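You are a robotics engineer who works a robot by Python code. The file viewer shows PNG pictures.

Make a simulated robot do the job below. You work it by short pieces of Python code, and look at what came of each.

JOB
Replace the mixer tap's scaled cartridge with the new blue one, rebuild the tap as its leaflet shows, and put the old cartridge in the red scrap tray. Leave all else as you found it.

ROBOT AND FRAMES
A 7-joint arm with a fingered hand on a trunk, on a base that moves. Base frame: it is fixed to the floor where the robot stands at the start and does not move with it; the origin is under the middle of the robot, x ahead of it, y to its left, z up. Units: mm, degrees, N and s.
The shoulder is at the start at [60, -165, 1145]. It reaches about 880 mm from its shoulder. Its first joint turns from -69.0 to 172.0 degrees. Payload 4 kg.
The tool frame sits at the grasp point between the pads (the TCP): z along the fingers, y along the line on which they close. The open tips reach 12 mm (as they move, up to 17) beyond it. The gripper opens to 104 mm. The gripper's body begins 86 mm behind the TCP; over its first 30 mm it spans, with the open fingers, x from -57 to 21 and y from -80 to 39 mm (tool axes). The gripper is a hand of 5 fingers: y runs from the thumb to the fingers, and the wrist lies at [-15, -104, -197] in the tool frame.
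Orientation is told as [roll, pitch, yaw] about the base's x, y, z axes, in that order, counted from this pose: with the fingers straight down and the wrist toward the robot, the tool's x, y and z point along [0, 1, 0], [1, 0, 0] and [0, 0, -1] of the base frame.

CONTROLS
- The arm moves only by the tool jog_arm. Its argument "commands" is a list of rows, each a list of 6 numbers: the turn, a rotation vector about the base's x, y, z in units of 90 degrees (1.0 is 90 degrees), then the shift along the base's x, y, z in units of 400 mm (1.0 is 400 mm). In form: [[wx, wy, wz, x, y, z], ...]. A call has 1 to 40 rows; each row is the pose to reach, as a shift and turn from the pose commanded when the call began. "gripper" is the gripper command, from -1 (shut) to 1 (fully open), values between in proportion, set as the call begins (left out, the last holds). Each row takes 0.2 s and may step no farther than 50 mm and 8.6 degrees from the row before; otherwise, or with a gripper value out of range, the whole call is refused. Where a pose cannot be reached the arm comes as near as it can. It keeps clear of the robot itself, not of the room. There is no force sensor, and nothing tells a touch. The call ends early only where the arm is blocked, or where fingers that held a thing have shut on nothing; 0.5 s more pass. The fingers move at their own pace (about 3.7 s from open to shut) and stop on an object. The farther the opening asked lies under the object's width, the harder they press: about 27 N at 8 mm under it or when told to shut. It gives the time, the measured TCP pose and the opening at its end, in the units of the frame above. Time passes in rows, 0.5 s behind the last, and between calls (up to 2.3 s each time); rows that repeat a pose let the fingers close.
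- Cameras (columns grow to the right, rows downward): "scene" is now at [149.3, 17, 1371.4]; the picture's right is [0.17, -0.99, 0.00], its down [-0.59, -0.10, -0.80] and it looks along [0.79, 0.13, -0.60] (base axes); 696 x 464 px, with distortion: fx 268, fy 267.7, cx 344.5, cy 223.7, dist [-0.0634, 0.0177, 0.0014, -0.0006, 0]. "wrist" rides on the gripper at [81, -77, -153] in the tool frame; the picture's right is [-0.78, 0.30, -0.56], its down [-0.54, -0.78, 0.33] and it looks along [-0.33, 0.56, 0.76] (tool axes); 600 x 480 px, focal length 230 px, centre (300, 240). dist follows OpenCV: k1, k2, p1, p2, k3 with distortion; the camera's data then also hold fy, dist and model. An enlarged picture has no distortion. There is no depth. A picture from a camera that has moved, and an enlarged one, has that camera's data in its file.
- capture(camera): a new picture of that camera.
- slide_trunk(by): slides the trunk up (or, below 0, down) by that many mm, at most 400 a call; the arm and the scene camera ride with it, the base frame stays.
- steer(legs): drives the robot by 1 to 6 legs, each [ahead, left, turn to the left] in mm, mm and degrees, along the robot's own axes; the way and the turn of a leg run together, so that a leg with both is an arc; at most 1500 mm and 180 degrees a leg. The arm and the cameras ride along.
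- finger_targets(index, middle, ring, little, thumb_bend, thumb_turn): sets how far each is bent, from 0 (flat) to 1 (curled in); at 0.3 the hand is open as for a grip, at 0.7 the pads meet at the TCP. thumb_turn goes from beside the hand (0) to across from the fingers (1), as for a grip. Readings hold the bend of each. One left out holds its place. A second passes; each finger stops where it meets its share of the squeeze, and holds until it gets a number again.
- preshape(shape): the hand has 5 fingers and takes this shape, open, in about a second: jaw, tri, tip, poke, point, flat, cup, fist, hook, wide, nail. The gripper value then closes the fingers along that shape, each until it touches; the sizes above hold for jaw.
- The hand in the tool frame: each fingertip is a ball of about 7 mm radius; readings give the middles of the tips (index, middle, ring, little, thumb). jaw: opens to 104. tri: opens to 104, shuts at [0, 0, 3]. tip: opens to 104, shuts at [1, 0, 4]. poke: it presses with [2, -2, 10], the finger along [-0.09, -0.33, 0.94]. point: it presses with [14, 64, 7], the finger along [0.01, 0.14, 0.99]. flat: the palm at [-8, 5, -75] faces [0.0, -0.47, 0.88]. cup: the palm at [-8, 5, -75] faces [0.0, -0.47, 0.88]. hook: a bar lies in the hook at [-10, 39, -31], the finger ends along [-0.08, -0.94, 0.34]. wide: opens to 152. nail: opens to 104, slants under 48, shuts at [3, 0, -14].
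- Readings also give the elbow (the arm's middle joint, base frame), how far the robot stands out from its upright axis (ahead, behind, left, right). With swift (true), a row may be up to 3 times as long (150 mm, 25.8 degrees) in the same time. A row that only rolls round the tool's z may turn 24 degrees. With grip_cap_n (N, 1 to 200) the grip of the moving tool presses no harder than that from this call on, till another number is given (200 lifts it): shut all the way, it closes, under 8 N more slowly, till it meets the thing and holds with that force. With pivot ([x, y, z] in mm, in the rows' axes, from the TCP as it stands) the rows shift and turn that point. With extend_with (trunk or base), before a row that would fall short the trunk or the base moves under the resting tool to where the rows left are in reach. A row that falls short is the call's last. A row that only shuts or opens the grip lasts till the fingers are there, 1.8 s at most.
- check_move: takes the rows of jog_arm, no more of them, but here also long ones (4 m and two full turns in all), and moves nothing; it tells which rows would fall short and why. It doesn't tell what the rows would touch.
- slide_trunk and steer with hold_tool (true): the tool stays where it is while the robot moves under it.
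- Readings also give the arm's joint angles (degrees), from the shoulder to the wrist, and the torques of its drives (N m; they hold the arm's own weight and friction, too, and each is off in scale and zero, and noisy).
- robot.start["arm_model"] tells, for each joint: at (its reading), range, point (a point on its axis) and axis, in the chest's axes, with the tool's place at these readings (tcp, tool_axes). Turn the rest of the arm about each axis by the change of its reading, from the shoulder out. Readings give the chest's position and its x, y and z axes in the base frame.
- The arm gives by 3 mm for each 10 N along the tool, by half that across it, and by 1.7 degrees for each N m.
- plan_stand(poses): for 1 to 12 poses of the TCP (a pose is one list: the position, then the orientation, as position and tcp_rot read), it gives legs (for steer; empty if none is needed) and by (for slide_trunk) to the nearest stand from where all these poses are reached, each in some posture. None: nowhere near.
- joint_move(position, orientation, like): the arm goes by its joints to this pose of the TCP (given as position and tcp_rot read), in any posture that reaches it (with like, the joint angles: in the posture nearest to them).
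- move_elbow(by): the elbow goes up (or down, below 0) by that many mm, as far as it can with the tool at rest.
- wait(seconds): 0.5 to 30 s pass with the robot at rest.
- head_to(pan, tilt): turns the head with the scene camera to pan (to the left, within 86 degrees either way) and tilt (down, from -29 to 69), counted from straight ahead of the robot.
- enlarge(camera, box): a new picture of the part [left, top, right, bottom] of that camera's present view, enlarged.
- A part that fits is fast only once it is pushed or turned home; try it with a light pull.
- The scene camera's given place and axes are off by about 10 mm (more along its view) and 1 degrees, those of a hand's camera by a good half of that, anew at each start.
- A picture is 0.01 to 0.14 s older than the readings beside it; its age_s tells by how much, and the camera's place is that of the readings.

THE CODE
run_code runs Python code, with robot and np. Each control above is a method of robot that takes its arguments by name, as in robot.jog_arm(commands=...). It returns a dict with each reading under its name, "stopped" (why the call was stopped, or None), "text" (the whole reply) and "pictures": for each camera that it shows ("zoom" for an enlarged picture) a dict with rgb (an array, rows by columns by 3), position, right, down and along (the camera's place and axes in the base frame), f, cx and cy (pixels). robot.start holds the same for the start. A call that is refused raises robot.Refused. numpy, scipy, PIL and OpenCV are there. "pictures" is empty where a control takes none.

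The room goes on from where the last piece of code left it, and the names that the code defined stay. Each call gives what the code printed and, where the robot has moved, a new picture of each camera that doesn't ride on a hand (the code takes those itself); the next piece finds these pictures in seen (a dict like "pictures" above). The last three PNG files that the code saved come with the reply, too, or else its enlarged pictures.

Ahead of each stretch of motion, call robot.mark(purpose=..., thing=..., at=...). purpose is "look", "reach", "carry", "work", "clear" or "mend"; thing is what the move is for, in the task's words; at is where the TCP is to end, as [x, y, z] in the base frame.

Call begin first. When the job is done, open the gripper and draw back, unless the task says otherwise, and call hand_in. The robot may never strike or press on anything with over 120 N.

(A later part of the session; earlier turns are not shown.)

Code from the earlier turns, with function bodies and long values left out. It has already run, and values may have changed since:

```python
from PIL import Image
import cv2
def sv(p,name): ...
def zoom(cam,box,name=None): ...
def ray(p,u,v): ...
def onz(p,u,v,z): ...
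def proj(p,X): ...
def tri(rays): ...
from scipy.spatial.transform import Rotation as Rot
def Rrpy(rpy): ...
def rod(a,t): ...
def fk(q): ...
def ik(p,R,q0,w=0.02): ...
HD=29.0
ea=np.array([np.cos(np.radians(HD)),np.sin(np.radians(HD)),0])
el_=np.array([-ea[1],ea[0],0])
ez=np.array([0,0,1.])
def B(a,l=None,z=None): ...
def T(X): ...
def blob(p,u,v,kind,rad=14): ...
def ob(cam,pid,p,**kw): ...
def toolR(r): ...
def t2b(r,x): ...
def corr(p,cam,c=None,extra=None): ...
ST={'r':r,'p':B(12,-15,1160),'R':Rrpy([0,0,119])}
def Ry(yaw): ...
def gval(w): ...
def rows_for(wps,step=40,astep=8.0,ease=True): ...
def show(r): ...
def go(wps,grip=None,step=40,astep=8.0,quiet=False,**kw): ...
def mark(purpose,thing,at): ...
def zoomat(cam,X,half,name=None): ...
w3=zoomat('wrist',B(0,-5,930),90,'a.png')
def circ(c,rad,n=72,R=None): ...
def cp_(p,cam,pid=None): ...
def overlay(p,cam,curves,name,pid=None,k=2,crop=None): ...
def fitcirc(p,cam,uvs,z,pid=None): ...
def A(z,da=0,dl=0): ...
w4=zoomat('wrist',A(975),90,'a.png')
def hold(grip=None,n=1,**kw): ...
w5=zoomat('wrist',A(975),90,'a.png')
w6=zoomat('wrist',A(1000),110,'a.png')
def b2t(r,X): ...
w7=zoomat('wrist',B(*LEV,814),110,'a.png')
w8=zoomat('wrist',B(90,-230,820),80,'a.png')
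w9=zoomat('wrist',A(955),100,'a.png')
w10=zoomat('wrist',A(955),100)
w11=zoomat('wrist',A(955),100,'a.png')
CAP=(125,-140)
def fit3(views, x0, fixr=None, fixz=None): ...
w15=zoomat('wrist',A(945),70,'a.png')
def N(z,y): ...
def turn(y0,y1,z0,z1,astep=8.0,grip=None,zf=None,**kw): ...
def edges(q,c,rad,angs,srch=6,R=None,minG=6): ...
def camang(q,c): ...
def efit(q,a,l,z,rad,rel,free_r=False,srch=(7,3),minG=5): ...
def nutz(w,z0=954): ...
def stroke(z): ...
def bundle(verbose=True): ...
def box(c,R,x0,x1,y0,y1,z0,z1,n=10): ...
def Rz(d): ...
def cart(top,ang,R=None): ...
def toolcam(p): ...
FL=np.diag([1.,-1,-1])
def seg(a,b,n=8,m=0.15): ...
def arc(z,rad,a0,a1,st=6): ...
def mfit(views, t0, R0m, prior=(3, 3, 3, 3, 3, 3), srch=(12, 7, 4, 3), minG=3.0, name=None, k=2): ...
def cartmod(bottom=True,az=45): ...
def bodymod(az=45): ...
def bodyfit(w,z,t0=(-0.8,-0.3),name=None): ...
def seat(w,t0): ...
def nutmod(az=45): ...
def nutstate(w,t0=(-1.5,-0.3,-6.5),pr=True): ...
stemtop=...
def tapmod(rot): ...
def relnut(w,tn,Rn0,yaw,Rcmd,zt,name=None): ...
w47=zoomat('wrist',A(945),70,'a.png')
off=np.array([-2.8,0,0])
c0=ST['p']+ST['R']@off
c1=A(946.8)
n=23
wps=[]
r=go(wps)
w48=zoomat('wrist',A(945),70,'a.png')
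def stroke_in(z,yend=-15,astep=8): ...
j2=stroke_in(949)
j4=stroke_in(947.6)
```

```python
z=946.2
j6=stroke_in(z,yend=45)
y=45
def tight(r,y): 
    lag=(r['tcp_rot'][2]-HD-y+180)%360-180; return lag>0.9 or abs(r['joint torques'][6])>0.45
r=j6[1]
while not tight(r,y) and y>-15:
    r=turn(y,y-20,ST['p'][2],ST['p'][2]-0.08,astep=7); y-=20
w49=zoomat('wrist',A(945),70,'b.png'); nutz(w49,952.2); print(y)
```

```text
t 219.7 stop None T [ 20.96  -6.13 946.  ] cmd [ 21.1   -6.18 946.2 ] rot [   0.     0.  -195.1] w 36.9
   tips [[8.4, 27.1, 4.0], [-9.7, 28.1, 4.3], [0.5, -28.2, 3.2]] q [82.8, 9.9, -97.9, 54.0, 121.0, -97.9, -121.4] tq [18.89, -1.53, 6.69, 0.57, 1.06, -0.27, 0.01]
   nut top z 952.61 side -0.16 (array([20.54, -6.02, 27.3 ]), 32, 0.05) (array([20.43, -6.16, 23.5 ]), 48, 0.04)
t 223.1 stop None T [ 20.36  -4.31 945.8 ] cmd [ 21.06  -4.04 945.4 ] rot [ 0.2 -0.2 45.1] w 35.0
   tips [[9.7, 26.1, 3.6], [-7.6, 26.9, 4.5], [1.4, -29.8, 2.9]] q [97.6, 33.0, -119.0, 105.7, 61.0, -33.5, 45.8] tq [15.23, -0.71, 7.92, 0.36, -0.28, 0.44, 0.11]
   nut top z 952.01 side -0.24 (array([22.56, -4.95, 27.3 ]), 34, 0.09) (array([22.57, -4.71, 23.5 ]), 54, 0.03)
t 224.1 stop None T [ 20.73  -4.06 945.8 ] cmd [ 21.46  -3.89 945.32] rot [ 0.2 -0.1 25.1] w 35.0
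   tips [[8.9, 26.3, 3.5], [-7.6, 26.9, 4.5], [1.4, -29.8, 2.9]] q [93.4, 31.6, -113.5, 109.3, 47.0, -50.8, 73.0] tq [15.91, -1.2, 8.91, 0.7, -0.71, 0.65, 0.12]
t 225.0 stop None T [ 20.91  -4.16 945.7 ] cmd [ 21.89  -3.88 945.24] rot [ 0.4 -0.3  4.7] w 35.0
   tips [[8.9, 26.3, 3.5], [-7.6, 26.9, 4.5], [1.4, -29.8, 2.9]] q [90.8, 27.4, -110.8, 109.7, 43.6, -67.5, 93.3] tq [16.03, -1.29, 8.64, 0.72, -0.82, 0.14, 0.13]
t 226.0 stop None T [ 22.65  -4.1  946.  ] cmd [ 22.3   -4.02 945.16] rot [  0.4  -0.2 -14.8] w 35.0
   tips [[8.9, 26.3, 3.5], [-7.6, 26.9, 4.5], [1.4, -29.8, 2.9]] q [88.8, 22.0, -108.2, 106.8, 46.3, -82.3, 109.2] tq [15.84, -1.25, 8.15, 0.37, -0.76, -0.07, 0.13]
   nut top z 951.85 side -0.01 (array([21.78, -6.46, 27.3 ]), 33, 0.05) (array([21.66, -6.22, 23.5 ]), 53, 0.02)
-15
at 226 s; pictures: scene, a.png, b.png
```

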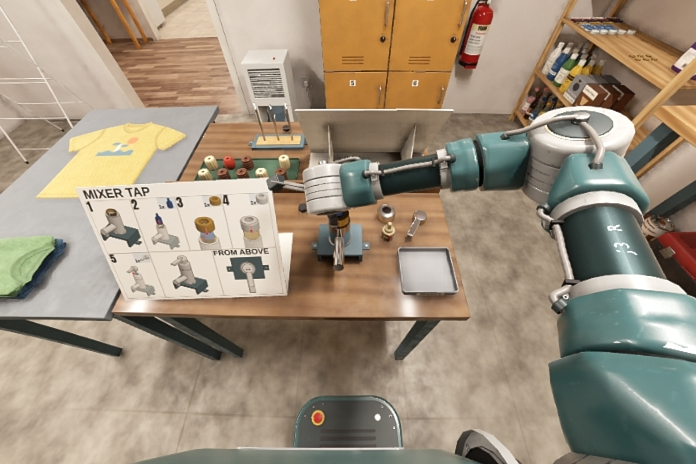

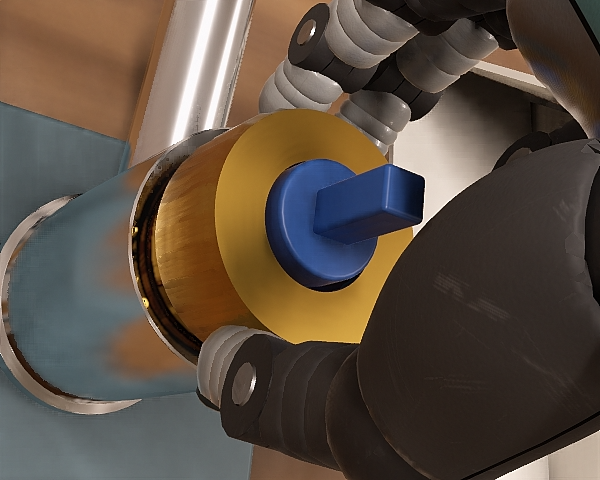

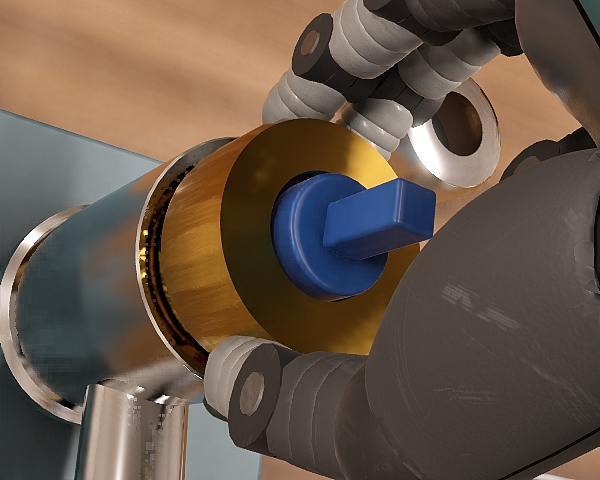

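```python
nutz(w15,952.2)
z=945.5
go([(N(z,-15),Ry(-15))],grip=gval(62),quiet=True)
turn(-15,125,z,z,astep=15,quiet=True)
r=hold(-1); w50=zoomat('wrist',A(945),70,'a.png'); nutz(w50,952.2); y=125
r=turn(y,y-25,z,z-0.1,astep=6.5); y-=25
while not tight(r,y) and y>60:
    r=turn(y,y-20,ST['p'][2],ST['p'][2]-0.08,astep=7); y-=20
w51=zoomat('wrist',A(945),70,'b.png'); nutz(w51,952.2); print(y); s51=zoomat('scene',A(935),58,'c.png')
```

```text
nut top z 951.91 side -0.04 (array([21.85, -4.98, 27.3 ]), 34, 0.04) (array([21.78, -4.77, 23.5 ]), 51, 0.04)
t 232.4 stop None T [ 19.95  -5.68 946.4 ] cmd [ 20.54  -5.54 945.5 ] rot [ -0.2  -0.2 124.9] w 35.5
   tips [[9.1, 25.2, 3.4], [-8.4, 27.1, 3.8], [1.5, -30.0, 3.0]] q [81.8, 23.6, -95.9, 71.2, 123.5, -73.1, -86.2] tq [19.1, 0.17, 7.6, -0.3, 0.4, 0.11, 0.0]
   nut top z 951.7 side -0.14 (array([20.96, -4.29, 27.3 ]), 33, 0.1) (array([20.75, -4.63, 23.5 ]), 51, 0.05)
t 233.6 stop None T [ 18.62  -3.12 945.1 ] cmd [ 20.47  -5.01 945.4 ] rot [  0.3  -0.2 100.3] w 34.9
   tips [[9.1, 25.2, 3.4], [-8.4, 27.1, 3.8], [-2.5, -29.3, 2.8]] q [83.6, 30.8, -99.3, 83.3, 118.7, -54.5, -61.0] tq [17.88, 1.66, 7.39, -0.52, -0.1, 0.38, 0.01]
t 234.6 stop None T [ 18.21  -3.24 945.2 ] cmd [ 20.57  -4.6  945.32] rot [ 0.3 -0.4 80.7] w 34.3
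   tips [[10.1, 23.8, 4.1], [-8.4, 27.1, 3.8], [-3.8, -30.3, 2.7]] q [88.4, 34.3, -106.8, 92.8, 108.8, -39.1, -34.1] tq [18.13, 2.18, 8.53, -1.04, -0.23, 0.79, 0.13]
t 235.8 stop None T [ 17.92  -0.67 944.2 ] cmd [ 20.81  -4.24 945.24] rot [ 0.1 -0.2 61.2] w 33.7
   tips [[10.1, 22.9, 4.4], [-9.3, 25.9, 3.7], [-3.8, -30.3, 2.7]] q [97.1, 33.2, -118.8, 101.0, 85.2, -27.6, 9.3] tq [16.5, 1.5, 7.29, -2.68, -0.26, 0.11, 0.29]
   nut top z 951.97 side -0.19 (array([22.12, -5.05, 27.3 ]), 35, 0.06) (array([21.9, -4.9, 23.5]), 52, 0.05)
60
at 236 s; pictures: scene, a.png, b.png, c.png
```

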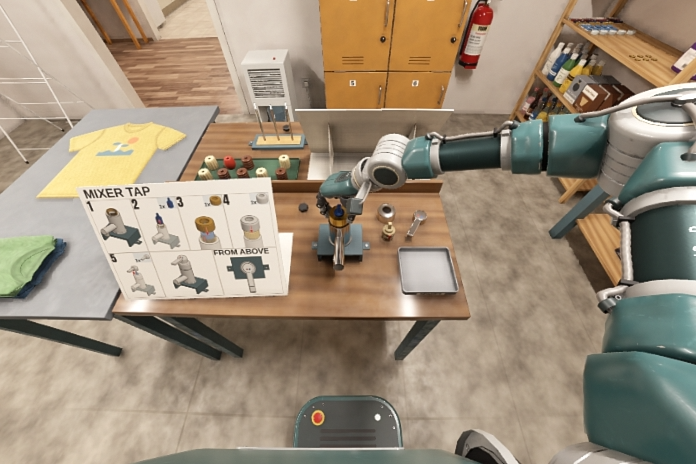

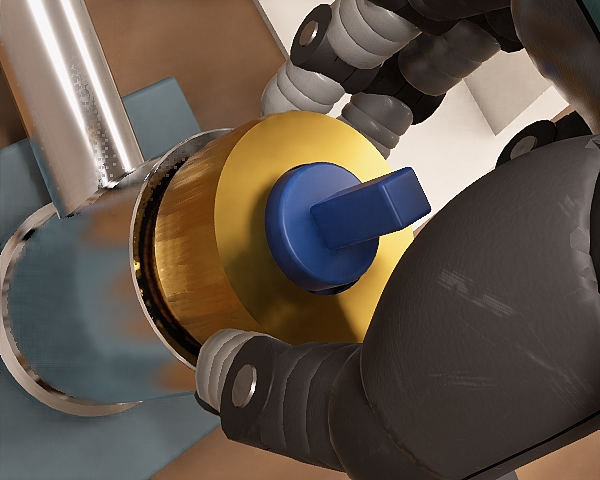

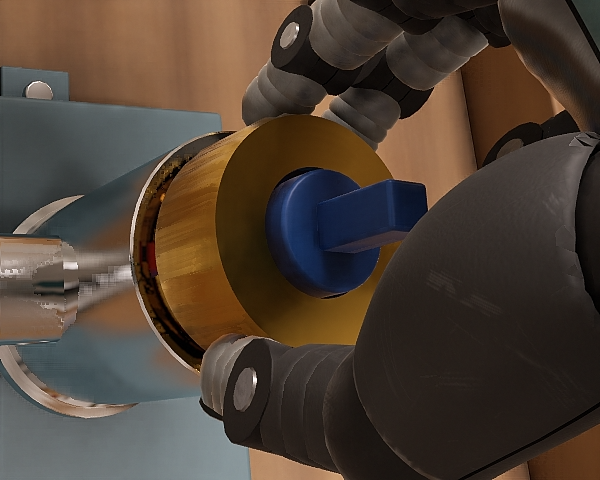

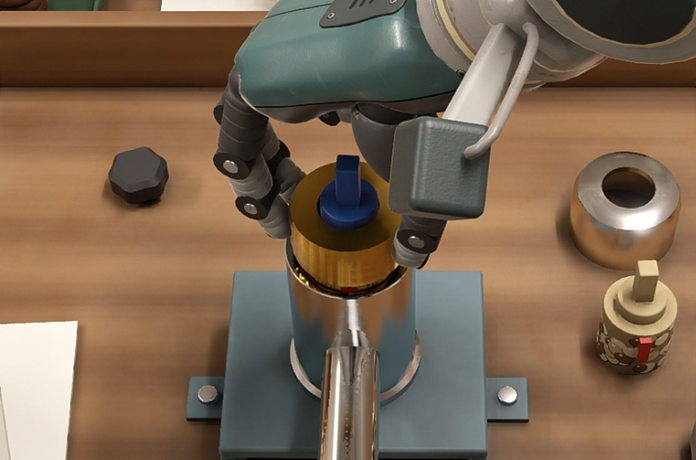

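```python
mark('clear','brass nut',A(1005))
r=hold(gval(64),quiet=True)
wps=[(N(1005,60),Ry(60),20),(B(60,-65,1008),Ry(64)),(B(112,-128,960),Ry(69)),(B(*CAP,890),Ry(70)),(B(*CAP,860),Ry(70),30),(B(*CAP,823),Ry(70),13)]
print(robot.check_move(commands=rows_for(wps)[0])['text'])
r=go(wps[:1],grip=gval(68),quiet=True); w52=zoomat('wrist',A(950),60,'c.png'); r52=r
mark('reach','chrome cap',B(*CAP,823))
r=go(wps[1:]); r53=r
w53=zoomat('wrist',B(*CAP,822),75,'a.png'); s53=zoomat('scene',A(935),58,'b.png')
```

```text
every row is in reach
fingertips at the last pose, as now bent (base frame): [[892.0, 123.0, 819.0], [910.0, 126.0, 819.0], [933.0, 83.0, 879.0], [945.0, 84.0, 886.0], [914.0, 46.0, 820.0]]
t 241.6 stop None T [ 124.94 -138.66  822.9 ] cmd [ 125. -140.  823.] rot [ 0.1 -0.1 69.7] w 67.7
   tips [[9.4, 41.0, 3.7], [-8.9, 40.7, 3.3], [1.0, -42.0, 2.9]] q [70.8, 32.6, -98.0, 56.7, 123.0, -43.5, -65.9] tq [17.6, 0.74, 6.86, 0.46, 0.61, 0.2, 0.01]
at 242 s; pictures: scene, c.png, a.png, b.png
```

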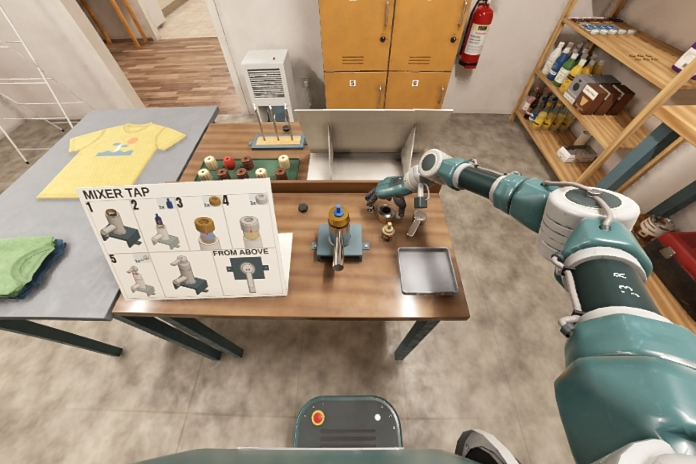

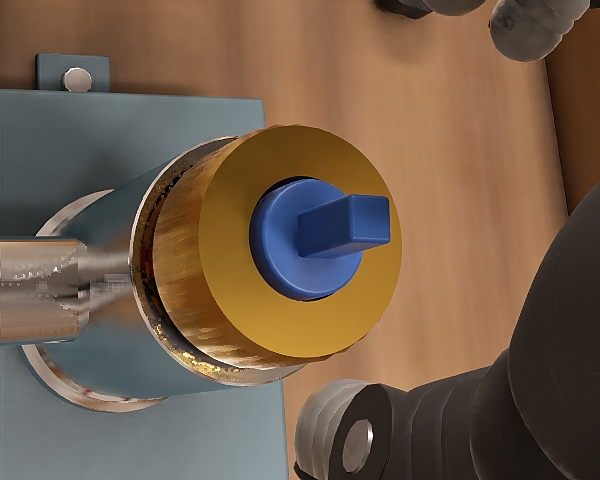

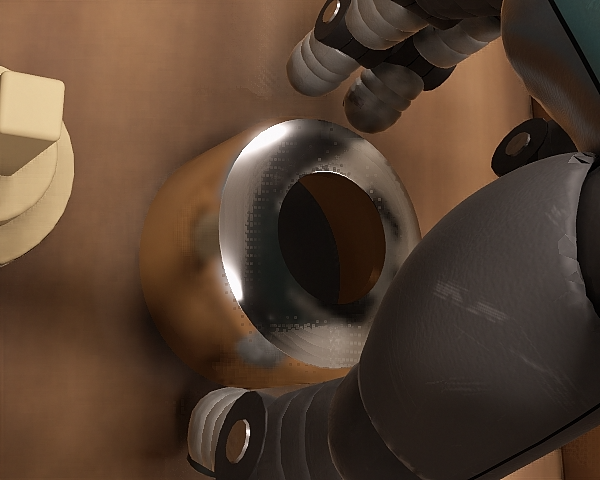

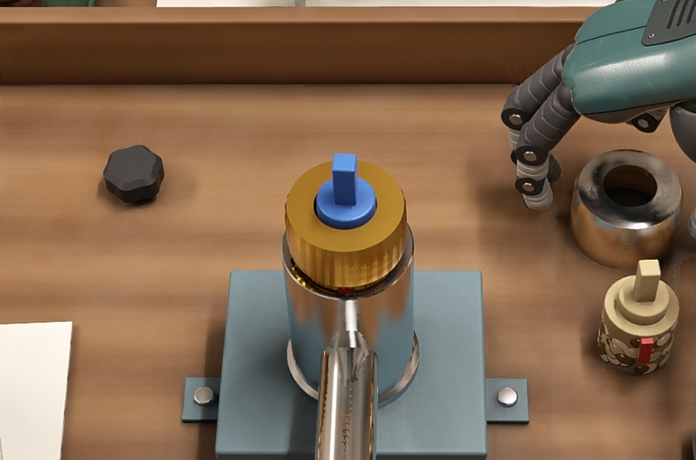

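```python
r=hold(-1); w54=zoomat('wrist',B(*CAP,822),75)
def capmod(az=45): return arc(0,13.0,0,360,8)+arc(-3,25,az-150,az+50,5)+arc(-34.8,27.2,az-70,az+35,5)
o=mfit([(toolcam(w54),capmod())],[-1,0,-12],FL,prior=(3,3,2,2,2,.01)); print(o[0],o[2:]); assert r['width']>36
mark('carry','chrome cap',A(948.5))
OFF=np.array([-1.0,-0.6,0])
r=go([(B(*CAP,870),Ry(70),24),(B(112,-128,960),Ry(73)),(B(60,-65,1015),Ry(82)),(N(1020,90)+10*ea-14*el_,Ry(90),33),(N(1012,90),Ry(90),10),(N(982,90),Ry(90),10)]); r55=r
w55=zoomat('wrist',A(965),80,'a.png'); s55=zoomat('scene',A(955),58,'b.png')
o=mfit([(toolcam(w55),capmod())],o[0],FL,prior=(3,3,2,2,2,.01),name='c.png'); print(o[0],o[2:],'bottom',o[0]-34.8*o[1][:,2]); print(bodyfit(w55,981.6)[::3])
for w,z in [(w9,949),(w10,949),(w11,961)]:
    oo=mfit([(toolcam(w),capmod())],[-.5,-1,-12],FL,prior=(3,3,2,2,2,.01)); print(oo[0],oo[2:],'bottom',oo[0]-34.8*oo[1][:,2],bodyfit(w,z-.4)[::3])
```

```text
t 244.2 stop None T [ 125.98 -140.49  823.4 ] cmd [ 125. -140.  823.] rot [ 0.1 -0.1 69.7] w 41.6
   tips [[10.6, 29.0, 4.1], [-8.4, 30.4, 2.8], [0.6, -32.4, 2.6]] q [70.7, 32.6, -97.9, 56.5, 123.0, -43.7, -66.1] tq [18.09, 0.8, 6.95, 0.57, 0.62, 0.2, 0.0]
[ -0.4    0.19 -12.72] (array([-0.65, -0.43, -0.  ]), 90, 0.46)
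t 247.7 stop None T [ 21.66  -4.23 982.  ] cmd [ 20.7  -4.5 982. ] rot [ 0.3 -0.1 89.8] w 41.0
   tips [[8.9, 29.3, 4.7], [-8.9, 31.6, 3.3], [1.3, -32.4, 2.2]] q [90.2, 33.6, -103.0, 90.0, 116.7, -48.2, -46.2] tq [17.04, -0.68, 8.46, 0.28, 0.45, 0.53, 0.06]
[ -0.05  -0.09 -13.03] (array([-0.61, -0.51, -0.  ]), 89, 0.4) bottom [-0.36  0.28 21.77]
(array([-1. , -0.1, 56.1]), 29)
[  0.2   -2.13 -12.74] (array([-0.43, -0.53,  0.  ]), 80, 0.49) bottom [-0.12 -1.87 22.06] (array([-0.52, -1.96, 23.1 ]), 27)
[  0.63  -1.78 -13.03] (array([ 0.11, -0.32, -0.  ]), 75, 0.54) bottom [ 0.43 -1.85 21.77] (array([-0.38, -0.85, 23.1 ]), 29)
[ -0.18  -1.3  -12.09] (array([ 0.56,  0.38, -0.  ]), 88, 0.52) bottom [ 0.05 -1.64 22.71] (array([-0.97, -0.83, 35.1 ]), 33)
at 248 s; pictures: scene, a.png, b.png, c.png
```

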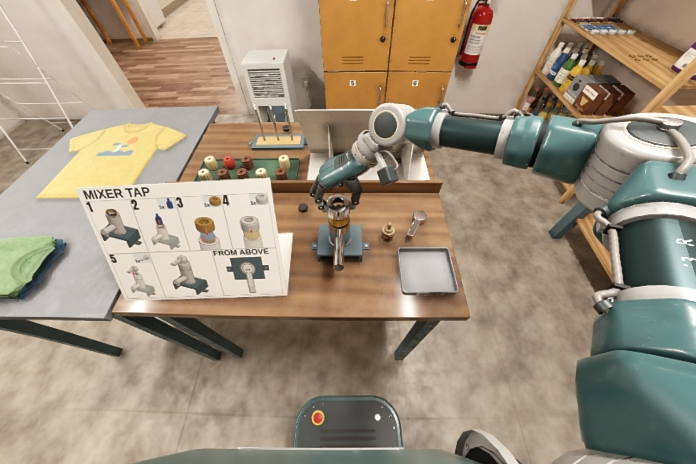

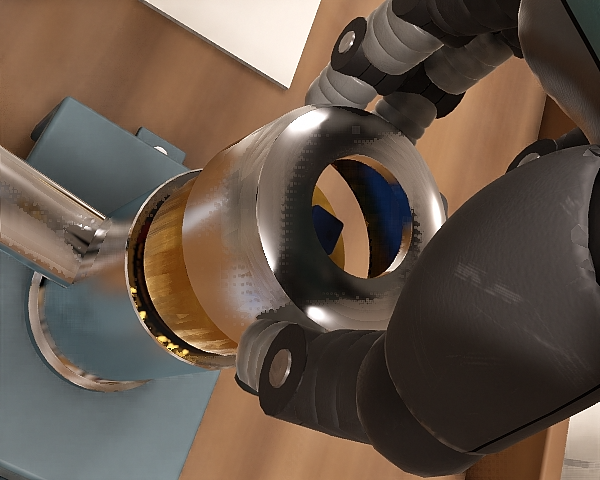

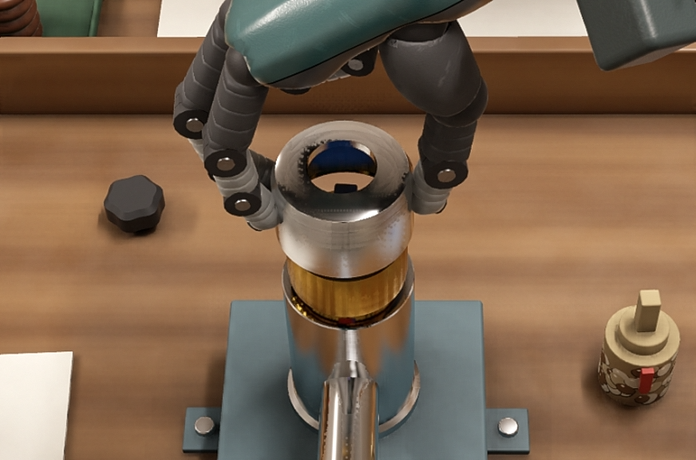

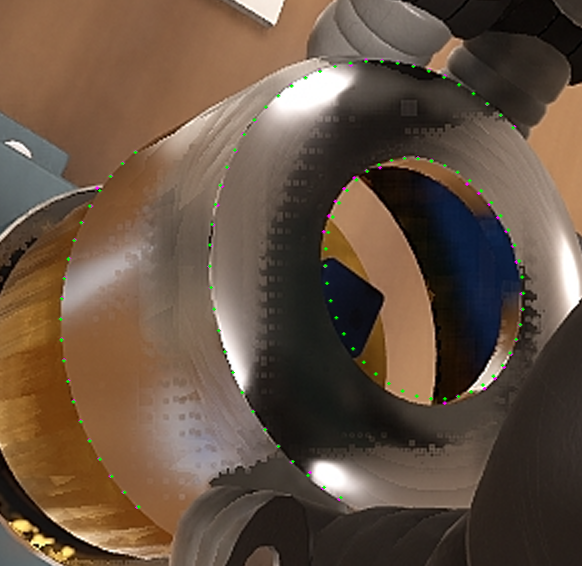

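```python
PK=N(0,90)-0.4*el_
r=go([(PK+968*ez,Ry(90),3)]); r56=r
w56=zoomat('wrist',A(955),80,'a.png')
o=mfit([(toolcam(w56),capmod())],o[0],FL,prior=(3,3,2,2,2,.01)); print(o[0],o[2:],'bottom',o[0]-34.8*o[1][:,2]); print(bodyfit(w56,967.6)[::3])
if r['position'][2]<970 and np.abs(o[2]).max()<2.5:
    mark('work','chrome cap',A(947))
    r=go([(PK+950*ez,Ry(90),5),(PK+943.5*ez,Ry(90),2.5)]); r57=r
    w57=zoomat('wrist',A(950),80,'a.png')
    o=mfit([(toolcam(w57),capmod())],o[0],FL,prior=(3,3,2,2,2,.01)); print(o[0],o[2:])
s57=zoomat('scene',A(950),58,'b.png')
```

```text
t 248.9 stop None T [ 18.95  -6.04 969.  ] cmd [ 20.7  -4.9 968. ] rot [ 0.4 -0.1 89.9] w 41.0
   tips [[8.9, 29.3, 4.7], [-8.9, 31.6, 3.3], [1.3, -32.4, 2.2]] q [88.8, 33.4, -103.1, 89.5, 116.0, -47.5, -46.8] tq [16.73, 0.19, 8.4, 0.3, 0.42, 0.59, 0.02]
[ -0.52   0.15 -12.38] (array([-0.49, -0.7 , -0.  ]), 92, 0.52) bottom [-0.95  0.45 22.41]
(array([-1.16, -0.12, 42.1 ]), 32)
t 250.7 stop None T [ 19.38  -5.26 947.8 ] cmd [ 20.7  -4.9 943.5] rot [ 0.2 -0.2 89.7] w 41.0
   tips [[8.9, 28.6, 2.8], [-8.9, 31.6, 3.3], [0.0, -32.1, 2.9]] q [86.1, 32.8, -103.0, 88.1, 114.9, -46.3, -48.1] tq [15.16, -0.37, 6.13, -0.01, -0.33, 0.71, -0.06]
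[ -0.49  -0.15 -13.75] (array([-0.65, -0.54, -0.  ]), 88, 0.42)
at 251 s; pictures: scene, a.png, b.png
```

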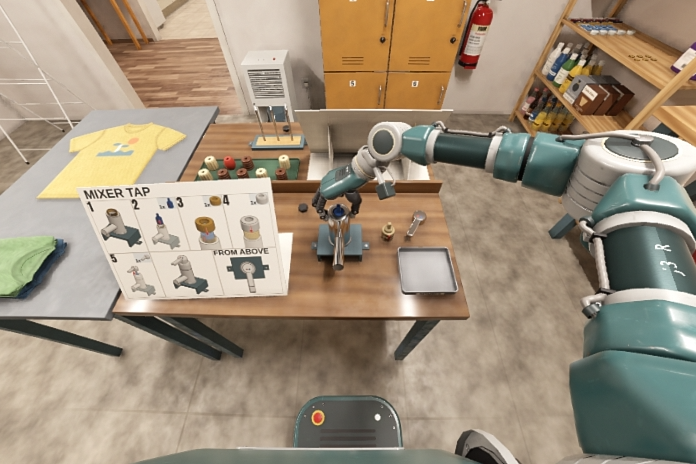

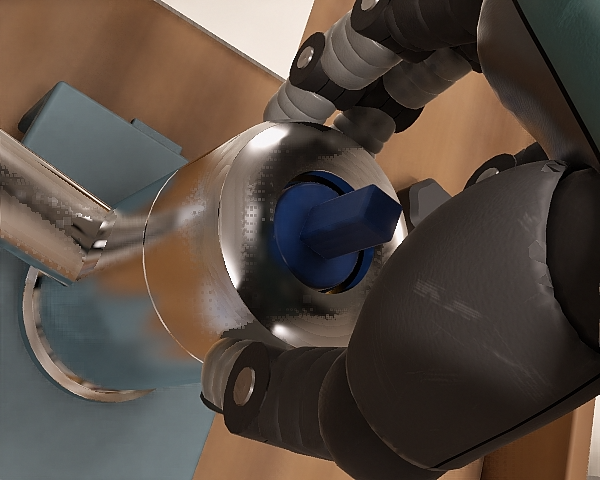

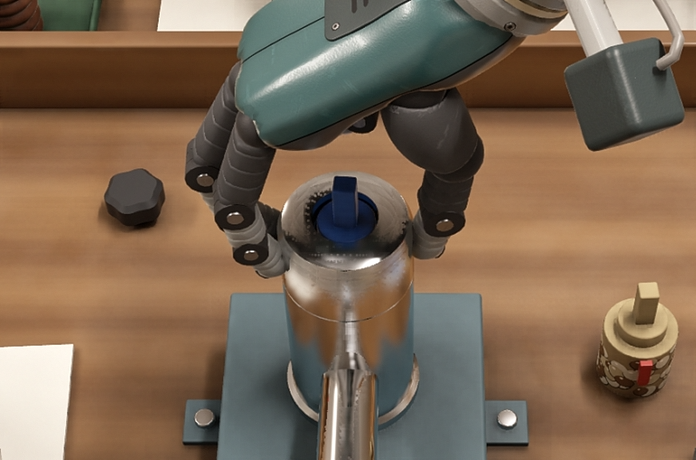

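```python
r=go([(PK+950.0*ez,Ry(90),3.5)]); r58=r
w58=zoomat('wrist',A(950),80,'a.png'); s58=zoomat('scene',A(950),58,'b.png')
for w in (w9,w10,w57,w58):
    q=toolcam(w); oo=mfit([(q,capmod())],[-.3,-1,-12.8],FL,prior=(3,3,2,2,2,.01)); t=oo[0]
    b=mfit([(q,arc(0,30,45-80,45+50,4))],[t[0],t[1],t[2]+116],FL,prior=(4,4,.02,.02,.02,.02),srch=(10,5,3))[0]
    d=b-q['position']; s=(t[:2]-b[:2])@d[:2]/(d[:2]@d[:2]); print(t,round((b+s*d)[2]-t[2],2))
```

```text
t 251.3 stop None T [ 20.2   -5.02 946.9 ] cmd [ 20.7  -4.9 950. ] rot [ 0.4  0.  89.8] w 40.9
   tips [[8.3, 29.8, 4.2], [-8.9, 31.6, 3.3], [0.0, -32.1, 2.9]] q [86.3, 33.0, -103.0, 88.5, 114.7, -46.5, -47.7] tq [18.92, 0.23, 9.8, 0.29, 0.4, 0.88, 0.04]
[  0.3   -2.26 -12.98] 113.37
[  0.75  -1.84 -13.26] 113.13
[ -0.5   -0.15 -13.75] 113.53
[ -0.51  -0.15 -13.15] 112.69
at 251 s; pictures: scene, a.png, b.png
```

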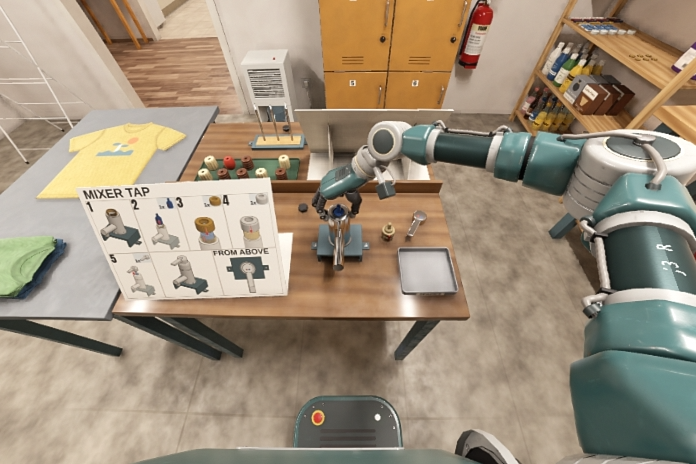

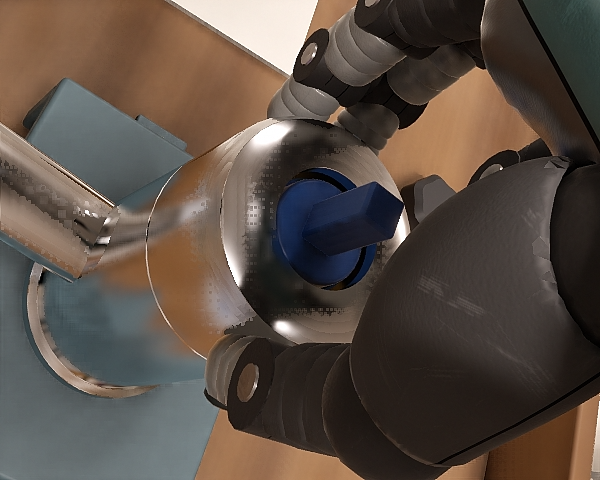

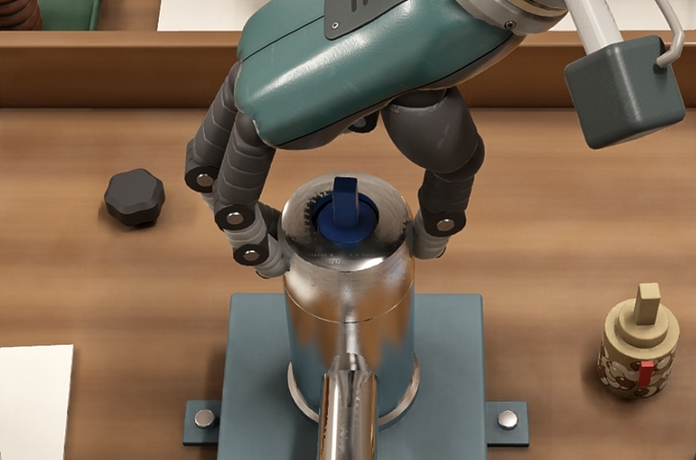

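```python
mark('clear','chrome cap',A(1005))
r=go([(PK+948*ez,Ry(90))],grip=gval(68),quiet=True)
r=go([(PK+1005*ez,Ry(90),20)],quiet=True); r59=r; w59=zoomat('wrist',A(965),50,'c.png'); s59=zoomat('scene',A(950),58)
mark('reach','tap lever',B(111,-240.5,814.5))
r=go([(B(45,-75,1008),Ry(82)),(B(90,-185,955),Ry(68)),(B(111,-240.5,875),Ry(60)),(B(111,-240.5,848),Ry(60),27),(B(111,-240.5,814.5),Ry(60),12)],grip=gval(56)); r60=r
w60=zoomat('wrist',B(95,-230,820),100,'a.png'); s60=zoomat('scene',A(950),58,'b.png')
def dots(w,zt=-10.4):
    q=toolcam(w); out=[]
    for k,y in (('r',5),('b',-5)):
        u,v=proj(q,[5.7,y,zt])[0]
        for rad in (26,18,16): u,v=blob(w,u,v,k,rad)
        out.append(onz(q,u,v,zt))
    d=out[0]-out[1]; return (out[0]+out[1])/2, round(np.linalg.norm(d),2), round(np.degrees(np.arctan2(-d[0],d[1])),2)
for w in (w4,w5,w6,w7,w60): print(dots(w))
```

```text
t 256.5 stop None T [ 111.1  -239.95  813.3 ] cmd [ 111.  -240.5  814.5] rot [ 0.1  0.1 60.1] w 55.1
   tips [[8.6, 35.1, 4.1], [-9.6, 34.9, 3.4], [0.0, -36.2, 3.4]] q [68.5, 43.2, -97.5, 59.0, 126.0, -40.6, -67.4] tq [16.99, 3.11, 6.42, 0.83, 0.44, 0.37, 0.06]
(array([  6.8 ,  -1.51, -10.4 ]), np.float64(9.95), np.float64(1.21))
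(array([  5.98,  -0.85, -10.4 ]), np.float64(9.93), np.float64(1.93))
(array([  6.11,  -0.92, -10.4 ]), np.float64(9.88), np.float64(0.78))
(array([  4.97,  -0.86, -10.4 ]), np.float64(9.96), np.float64(0.16))
(array([  4.8 ,   0.31, -10.4 ]), np.float64(10.06), np.float64(0.54))
at 257 s; pictures: scene, c.png, a.png, b.png
```

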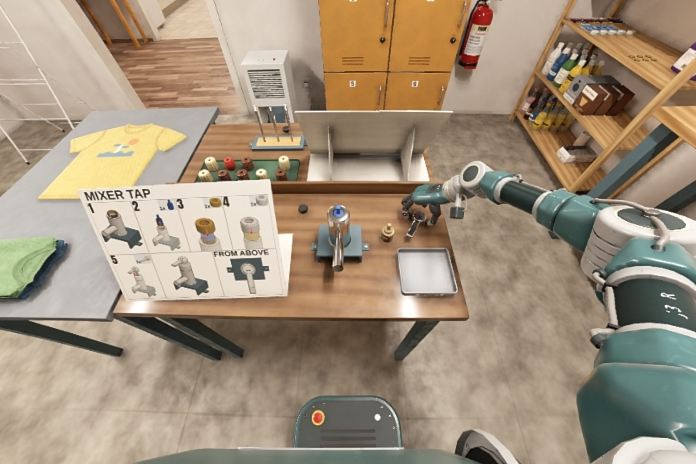

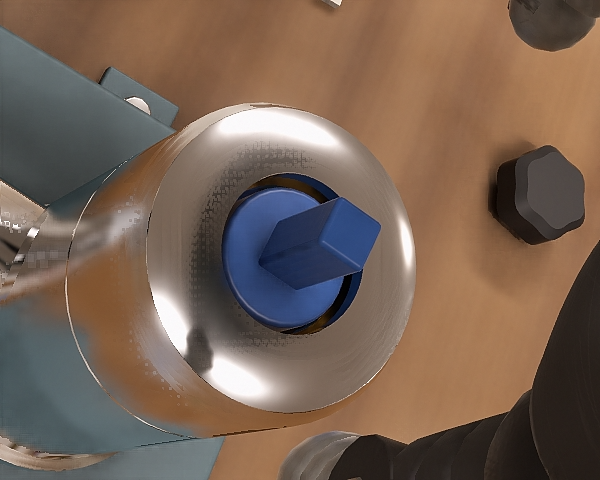

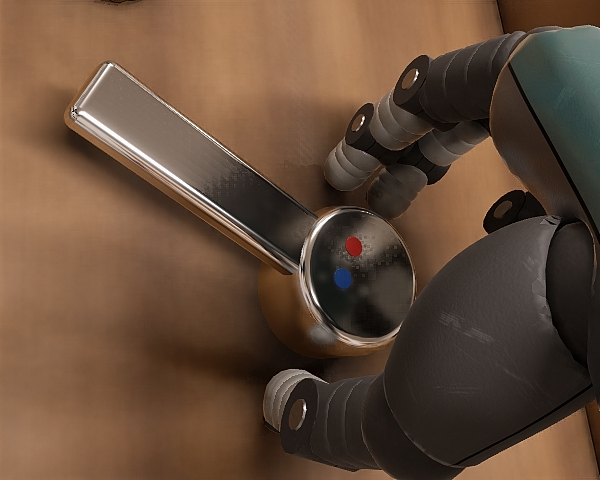

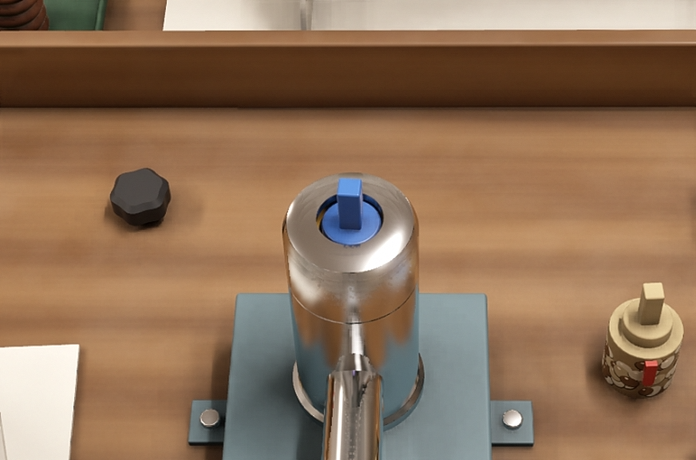

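```python
r=hold(-1); w61=zoomat('wrist',B(95,-230,820),100); print(dots(w61)); assert r['width']>24
# stem against the body, old and new
stemfull=stemtop+seg((4.4,4.4,-.3),(4.4,-4.4,-.3),5)+seg((4.4,4.4,-.3),(-4.4,4.4,-.3),5)
for w,z,nm in [(w9,949,None),(w58,948.3,None),(w59,1005,'c.png')]:
    b=bodyfit(w,z-.4)[0]; so=mfit([(toolcam(w),stemfull)],b-[0,0,53.2],FL,prior=(3,3,.02,.2,.2,5),name=nm,k=3); print('body',b,'stem-body',(so[0]-b)[:2],so[2:])
mark('carry','tap lever',A(976))
OFF=np.array([-1.2,-0.3,0])
r=go([(B(111,-240.5,865),Ry(60),25),(B(95,-200,960),Ry(66)),(B(55,-90,1012),Ry(80)),(N(1016,90)+6*ea-18*el_,Ry(89.5),36),(N(1010,90),Ry(89.5),10),(N(998,90),Ry(89.5),6)]); r62=r
w62=zoomat('wrist',A(985,-12),100,'a.png'); s62=zoomat('scene',A(975),58,'b.png'); w62z=zoomat('wrist',A(975),70); print(dots(w62z),bodyfit(w62z,997.6)[::3])
```

```text
t 258.3 stop None T [ 111.05 -240.03  813.2 ] cmd [ 111.  -240.5  814.5] rot [ 0.1  0.1 60.1] w 32.0
   tips [[9.2, 23.2, 2.4], [-10.2, 24.1, 3.4], [0.2, -24.3, 2.7]] q [68.5, 43.2, -97.6, 59.0, 126.0, -40.6, -67.4] tq [16.4, 2.46, 6.83, 0.3, 0.52, 0.34, 0.03]
(array([  4.2 ,   2.21, -10.4 ]), np.float64(10.11), np.float64(0.29))
body [-0.52 -1.96 23.1 ] stem-body [-1.82  1.6 ] (array([-0.  ,  0.  , -2.41]), 30, 0.47)
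body [-1.19  0.37 22.4 ] stem-body [ 0.38 -0.52] (array([-0.  , -0.01,  4.37]), 31, 0.4)
body [ 0.27  0.02 79.1 ] stem-body [0.19 0.38] (array([ 0.02, -0.  ,  2.74]), 23, 0.35)
t 262.2 stop None T [ 19.69  -4.28 998.1 ] cmd [ 20.5  -4.8 998. ] rot [ 0.1  0.  89.5] w 31.5
   tips [[8.7, 23.3, 3.8], [-10.2, 24.1, 3.4], [0.2, -24.3, 2.7]] q [90.7, 34.1, -101.9, 90.9, 115.9, -49.2, -44.7] tq [16.84, -0.63, 8.9, 0.39, 0.51, 0.62, 0.05]
(array([  4.35,   1.99, -10.4 ]), np.float64(10.04), np.float64(0.66)) (array([-0.78, -0.3 , 72.1 ]), 22)
at 262 s; pictures: scene, c.png, a.png, b.png
```

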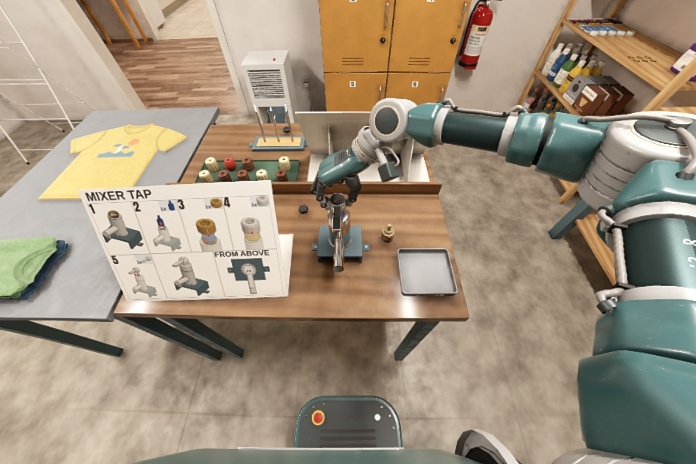

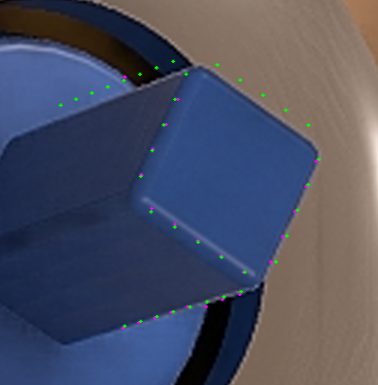

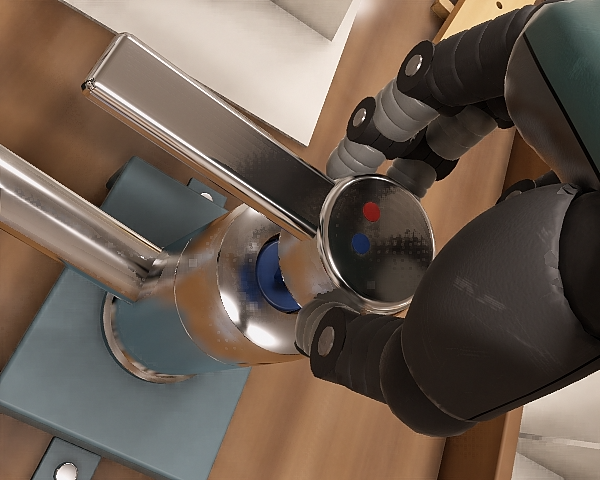

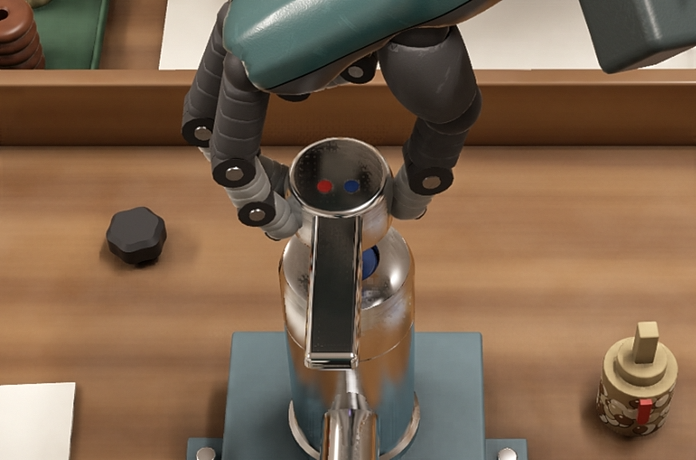

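```python
def stemfit(w,z,uv,nm=None):
    q=toolcam(w); b=bodyfit(w,z-.4)[0]; c=mfit([(q,capmod())],b-[0,0,35.0],FL,prior=(3,3,.02,.05,.05,.01))[0]
    so=mfit([(q,stemtop)],onz(q,*uv,b[2]-53.2),FL,prior=(3,3,.02,.2,.2,5),srch=(5,3,2),name=nm,k=4); print('body',b,'cap-body',(c-b)[:2],'stem-body',(so[0]-b)[:2],'stem-cap',(so[0]-c)[:2],so[2:])
stemfit(w9,949,(357.5,228.5),'a.png'); stemfit(w58,948.3,(383,212)); stemfit(w57,947.8,(381,215)); stemfit(w59,1005,(350,232.5),'b.png')
# lever: dots from both cameras, with the scene camera tied to the tap
def levmod(): return arc(-2.6,19.9,225-60-50,225+40,5)+arc(-23.0,19.9,0,90,5)
for w,t0,nm in [(w3,(-6.5,0,63.2),None),(w4,(1,-1.5,-10.4),None),(w5,(.2,-.85,-10.4),None),(w6,(.3,-.9,-10.4),None),(w8,(-.5,-1,40),None),(w60,(-1,.3,-10.4),None),(w61,(-1.5,2.2,-10.4),None),(w62z,(-1.4,2,-10.4),'c.png')]:
    q=toolcam(w)
    if nm:
        im=cv2.resize(np.ascontiguousarray(w['rgb']),None,fx=2,fy=2,interpolation=cv2.INTER_CUBIC)
        for zz,rr,col in [(0,17.5,(0,255,0)),(2.5,20,(255,0,255)),(24,20,(0,255,255))]:
            for u,v in (proj(q,circ(np.array(t0)+[0,0,zz],rr))+.5)*2-.5: cv2.circle(im,(int(u*16),int(v*16)),18,col,-1,cv2.LINE_AA,4)
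        Image.fromarray(im).save(nm)
```

```text
body [-0.52 -1.96 23.1 ] cap-body [0.43 0.19] stem-body [-0.69  0.82] stem-cap [-1.12  0.63] (array([-0.01,  0.  , -0.42]), 18, 0.12)
body [-1.19  0.37 22.4 ] cap-body [ 0.5 -0.4] stem-body [ 0.25 -0.56] stem-cap [-0.25 -0.16] (array([ 0.  , -0.  ,  2.46]), 20, 0.28)
body [-1.14  0.17 21.9 ] cap-body [ 0.33 -0.12] stem-body [ 0.13 -0.21] stem-cap [-0.2  -0.09] (array([ 0.  , -0.01,  3.33]), 21, 0.4)
body [ 0.27  0.02 79.1 ] cap-body [0.44 0.01] stem-body [ 0.4  -0.18] stem-cap [-0.05 -0.19] (array([-0.01,  0.01,  3.81]), 14, 0.29)
at 262 s; pictures: a.png, b.png, c.png
```

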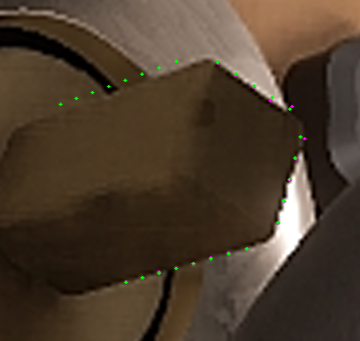

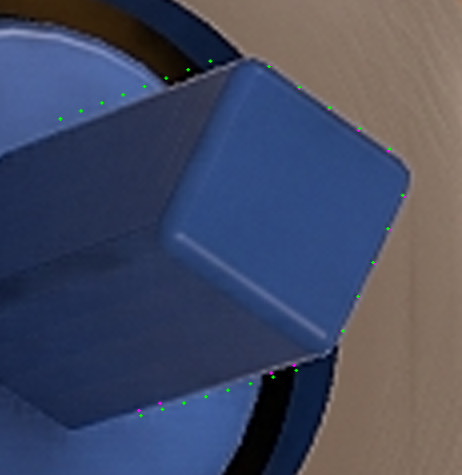

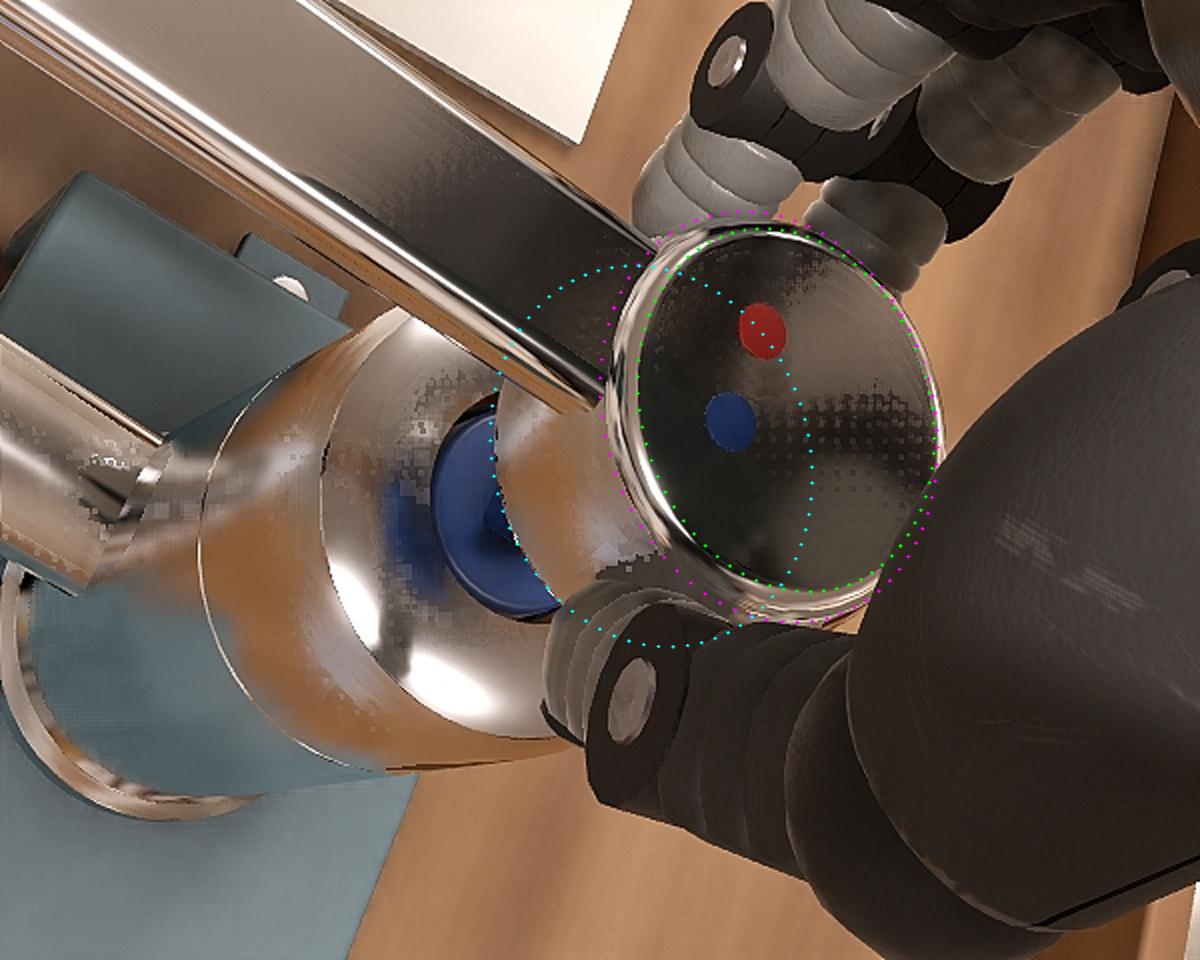

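```python
PL=N(0,90)+Ry(90)@np.array([0.45,-2.05,0]); RL=Ry(88)
r=go([(PL+994.5*ez,RL,2)]); r63=r
w63=zoomat('wrist',A(975),70,'a.png'); s63=zoomat('scene',A(975),58,'b.png')
def levrel(w,z,zt=-11.4):
    d=dots(w,zt); b=bodyfit(w,z-.4)[0]; c=mfit([(toolcam(w),arc(-3,25,45-110,45+50,4))],b-[0,0,35.0],FL,prior=(3,3,.02,.05,.05,.01),srch=(5,3))[0]
    print('lever',d[0]-[5.85,0,0],d[1:],'body',b,'cap',c)
levrel(w62z,998); levrel(w63,994.5); levrel(w4,977,-10.4); levrel(w5,977,-10.4)
```

```text
t 263.4 stop None T [ 20.16  -5.92 995.3 ] cmd [ 20.05  -6.85 994.5 ] rot [ 0.2 -0.3 88. ] w 31.6
   tips [[8.7, 23.3, 3.8], [-10.2, 24.1, 3.4], [0.2, -24.3, 2.7]] q [90.6, 34.7, -102.3, 91.7, 115.0, -47.9, -43.0] tq [17.12, -0.89, 9.14, 0.11, 0.65, 0.51, 0.01]
lever [ -0.96   1.45 -11.4 ] (np.float64(9.97), np.float64(0.66)) body [-0.78 -0.3  72.1 ] cap [-0.46 -0.29 37.1 ]
lever [ -0.98   1.3  -11.4 ] (np.float64(9.97), np.float64(1.23)) body [-1.36  1.95 68.6 ] cap [-0.68  1.71 33.6 ]
lever [  0.95  -1.51 -10.4 ] (np.float64(9.95), np.float64(1.21)) body [ 0.07 -1.72 51.1 ] cap [ 0.08 -1.84 16.1 ]
lever [  0.13  -0.85 -10.4 ] (np.float64(9.93), np.float64(1.93)) body [-0.5  -1.43 51.1 ] cap [-0.38 -1.43 16.1 ]
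at 263 s; pictures: scene, a.png, b.png
```

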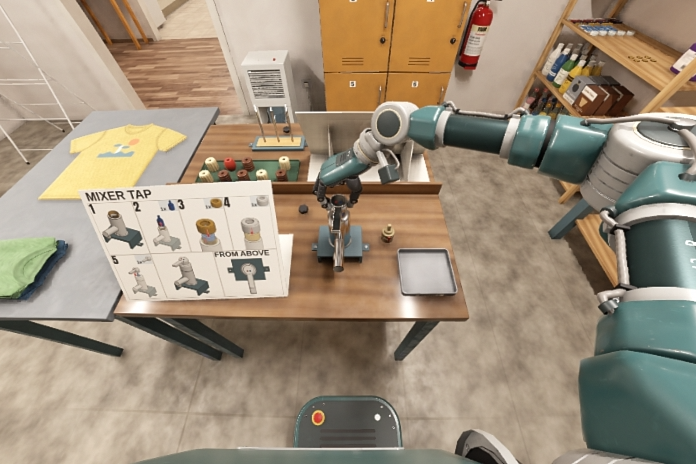

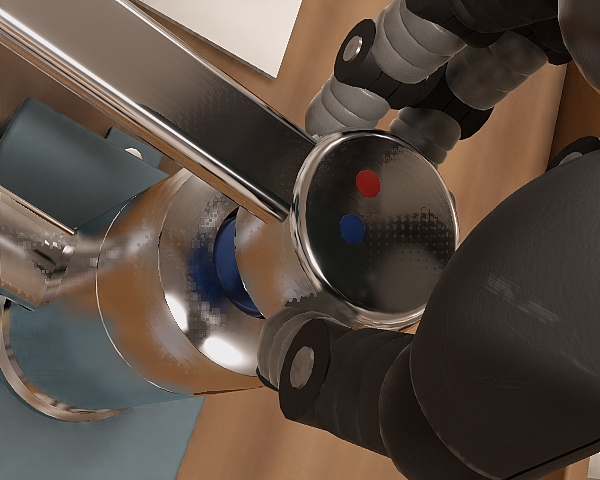

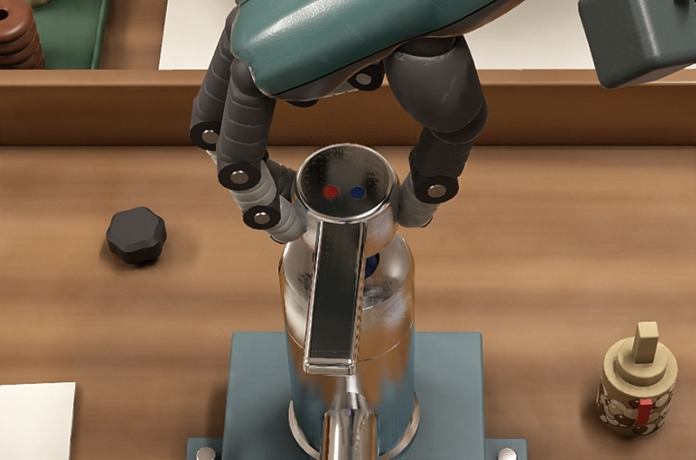

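```python
PL=PL+0.2*el_-0.15*ea
r=go([(PL+985.5*ez,RL,2.3)]); r64=r
w64=zoomat('wrist',A(975),70,'a.png'); levrel(w64,985.5)
if r['position'][2]<987.5 and r['joint torques'][2]>7.3:
    mark('work','tap lever',A(974))
    r=go([(PL+976*ez,RL,3.2),(PL+970*ez,RL,2)]); r65=r
    w65=zoomat('wrist',A(975),70,'a.png'); levrel(w65,r['position'][2]+.4)
s65=zoomat('scene',A(975),58,'b.png')
```

```text
t 264.4 stop None T [ 20.18  -6.5  985.9 ] cmd [ 19.9   -6.65 985.5 ] rot [ 0.3 -0.2 88.1] w 31.6
   tips [[8.7, 23.3, 3.8], [-10.2, 24.1, 3.4], [1.2, -24.4, 2.9]] q [89.6, 34.5, -102.4, 91.2, 114.6, -47.4, -43.4] tq [17.5, 0.32, 8.47, 0.2, 0.17, 0.74, 0.04]
lever [ -0.88   1.36 -11.4 ] (np.float64(10.01), np.float64(2.22)) body [-1.4   1.14 59.6 ] cap [-1.06  1.02 24.6 ]
t 265.8 stop None T [ 19.44  -5.97 976.  ] cmd [ 19.9   -6.65 970.  ] rot [ 0.1 -0.3 88.1] w 30.9
   tips [[8.7, 23.3, 3.8], [-8.8, 24.5, 3.3], [-0.1, -23.6, 2.9]] q [88.1, 34.3, -102.4, 90.6, 113.8, -46.6, -44.1] tq [14.21, 0.22, 6.19, -0.78, -0.35, 0.34, -0.14]
lever [ -1.07   1.35 -11.4 ] (np.float64(9.99), np.float64(0.68)) body [-1.9   1.91 50.5 ] cap [-1.6   1.56 15.5 ]
at 266 s; pictures: scene, a.png, b.png
```

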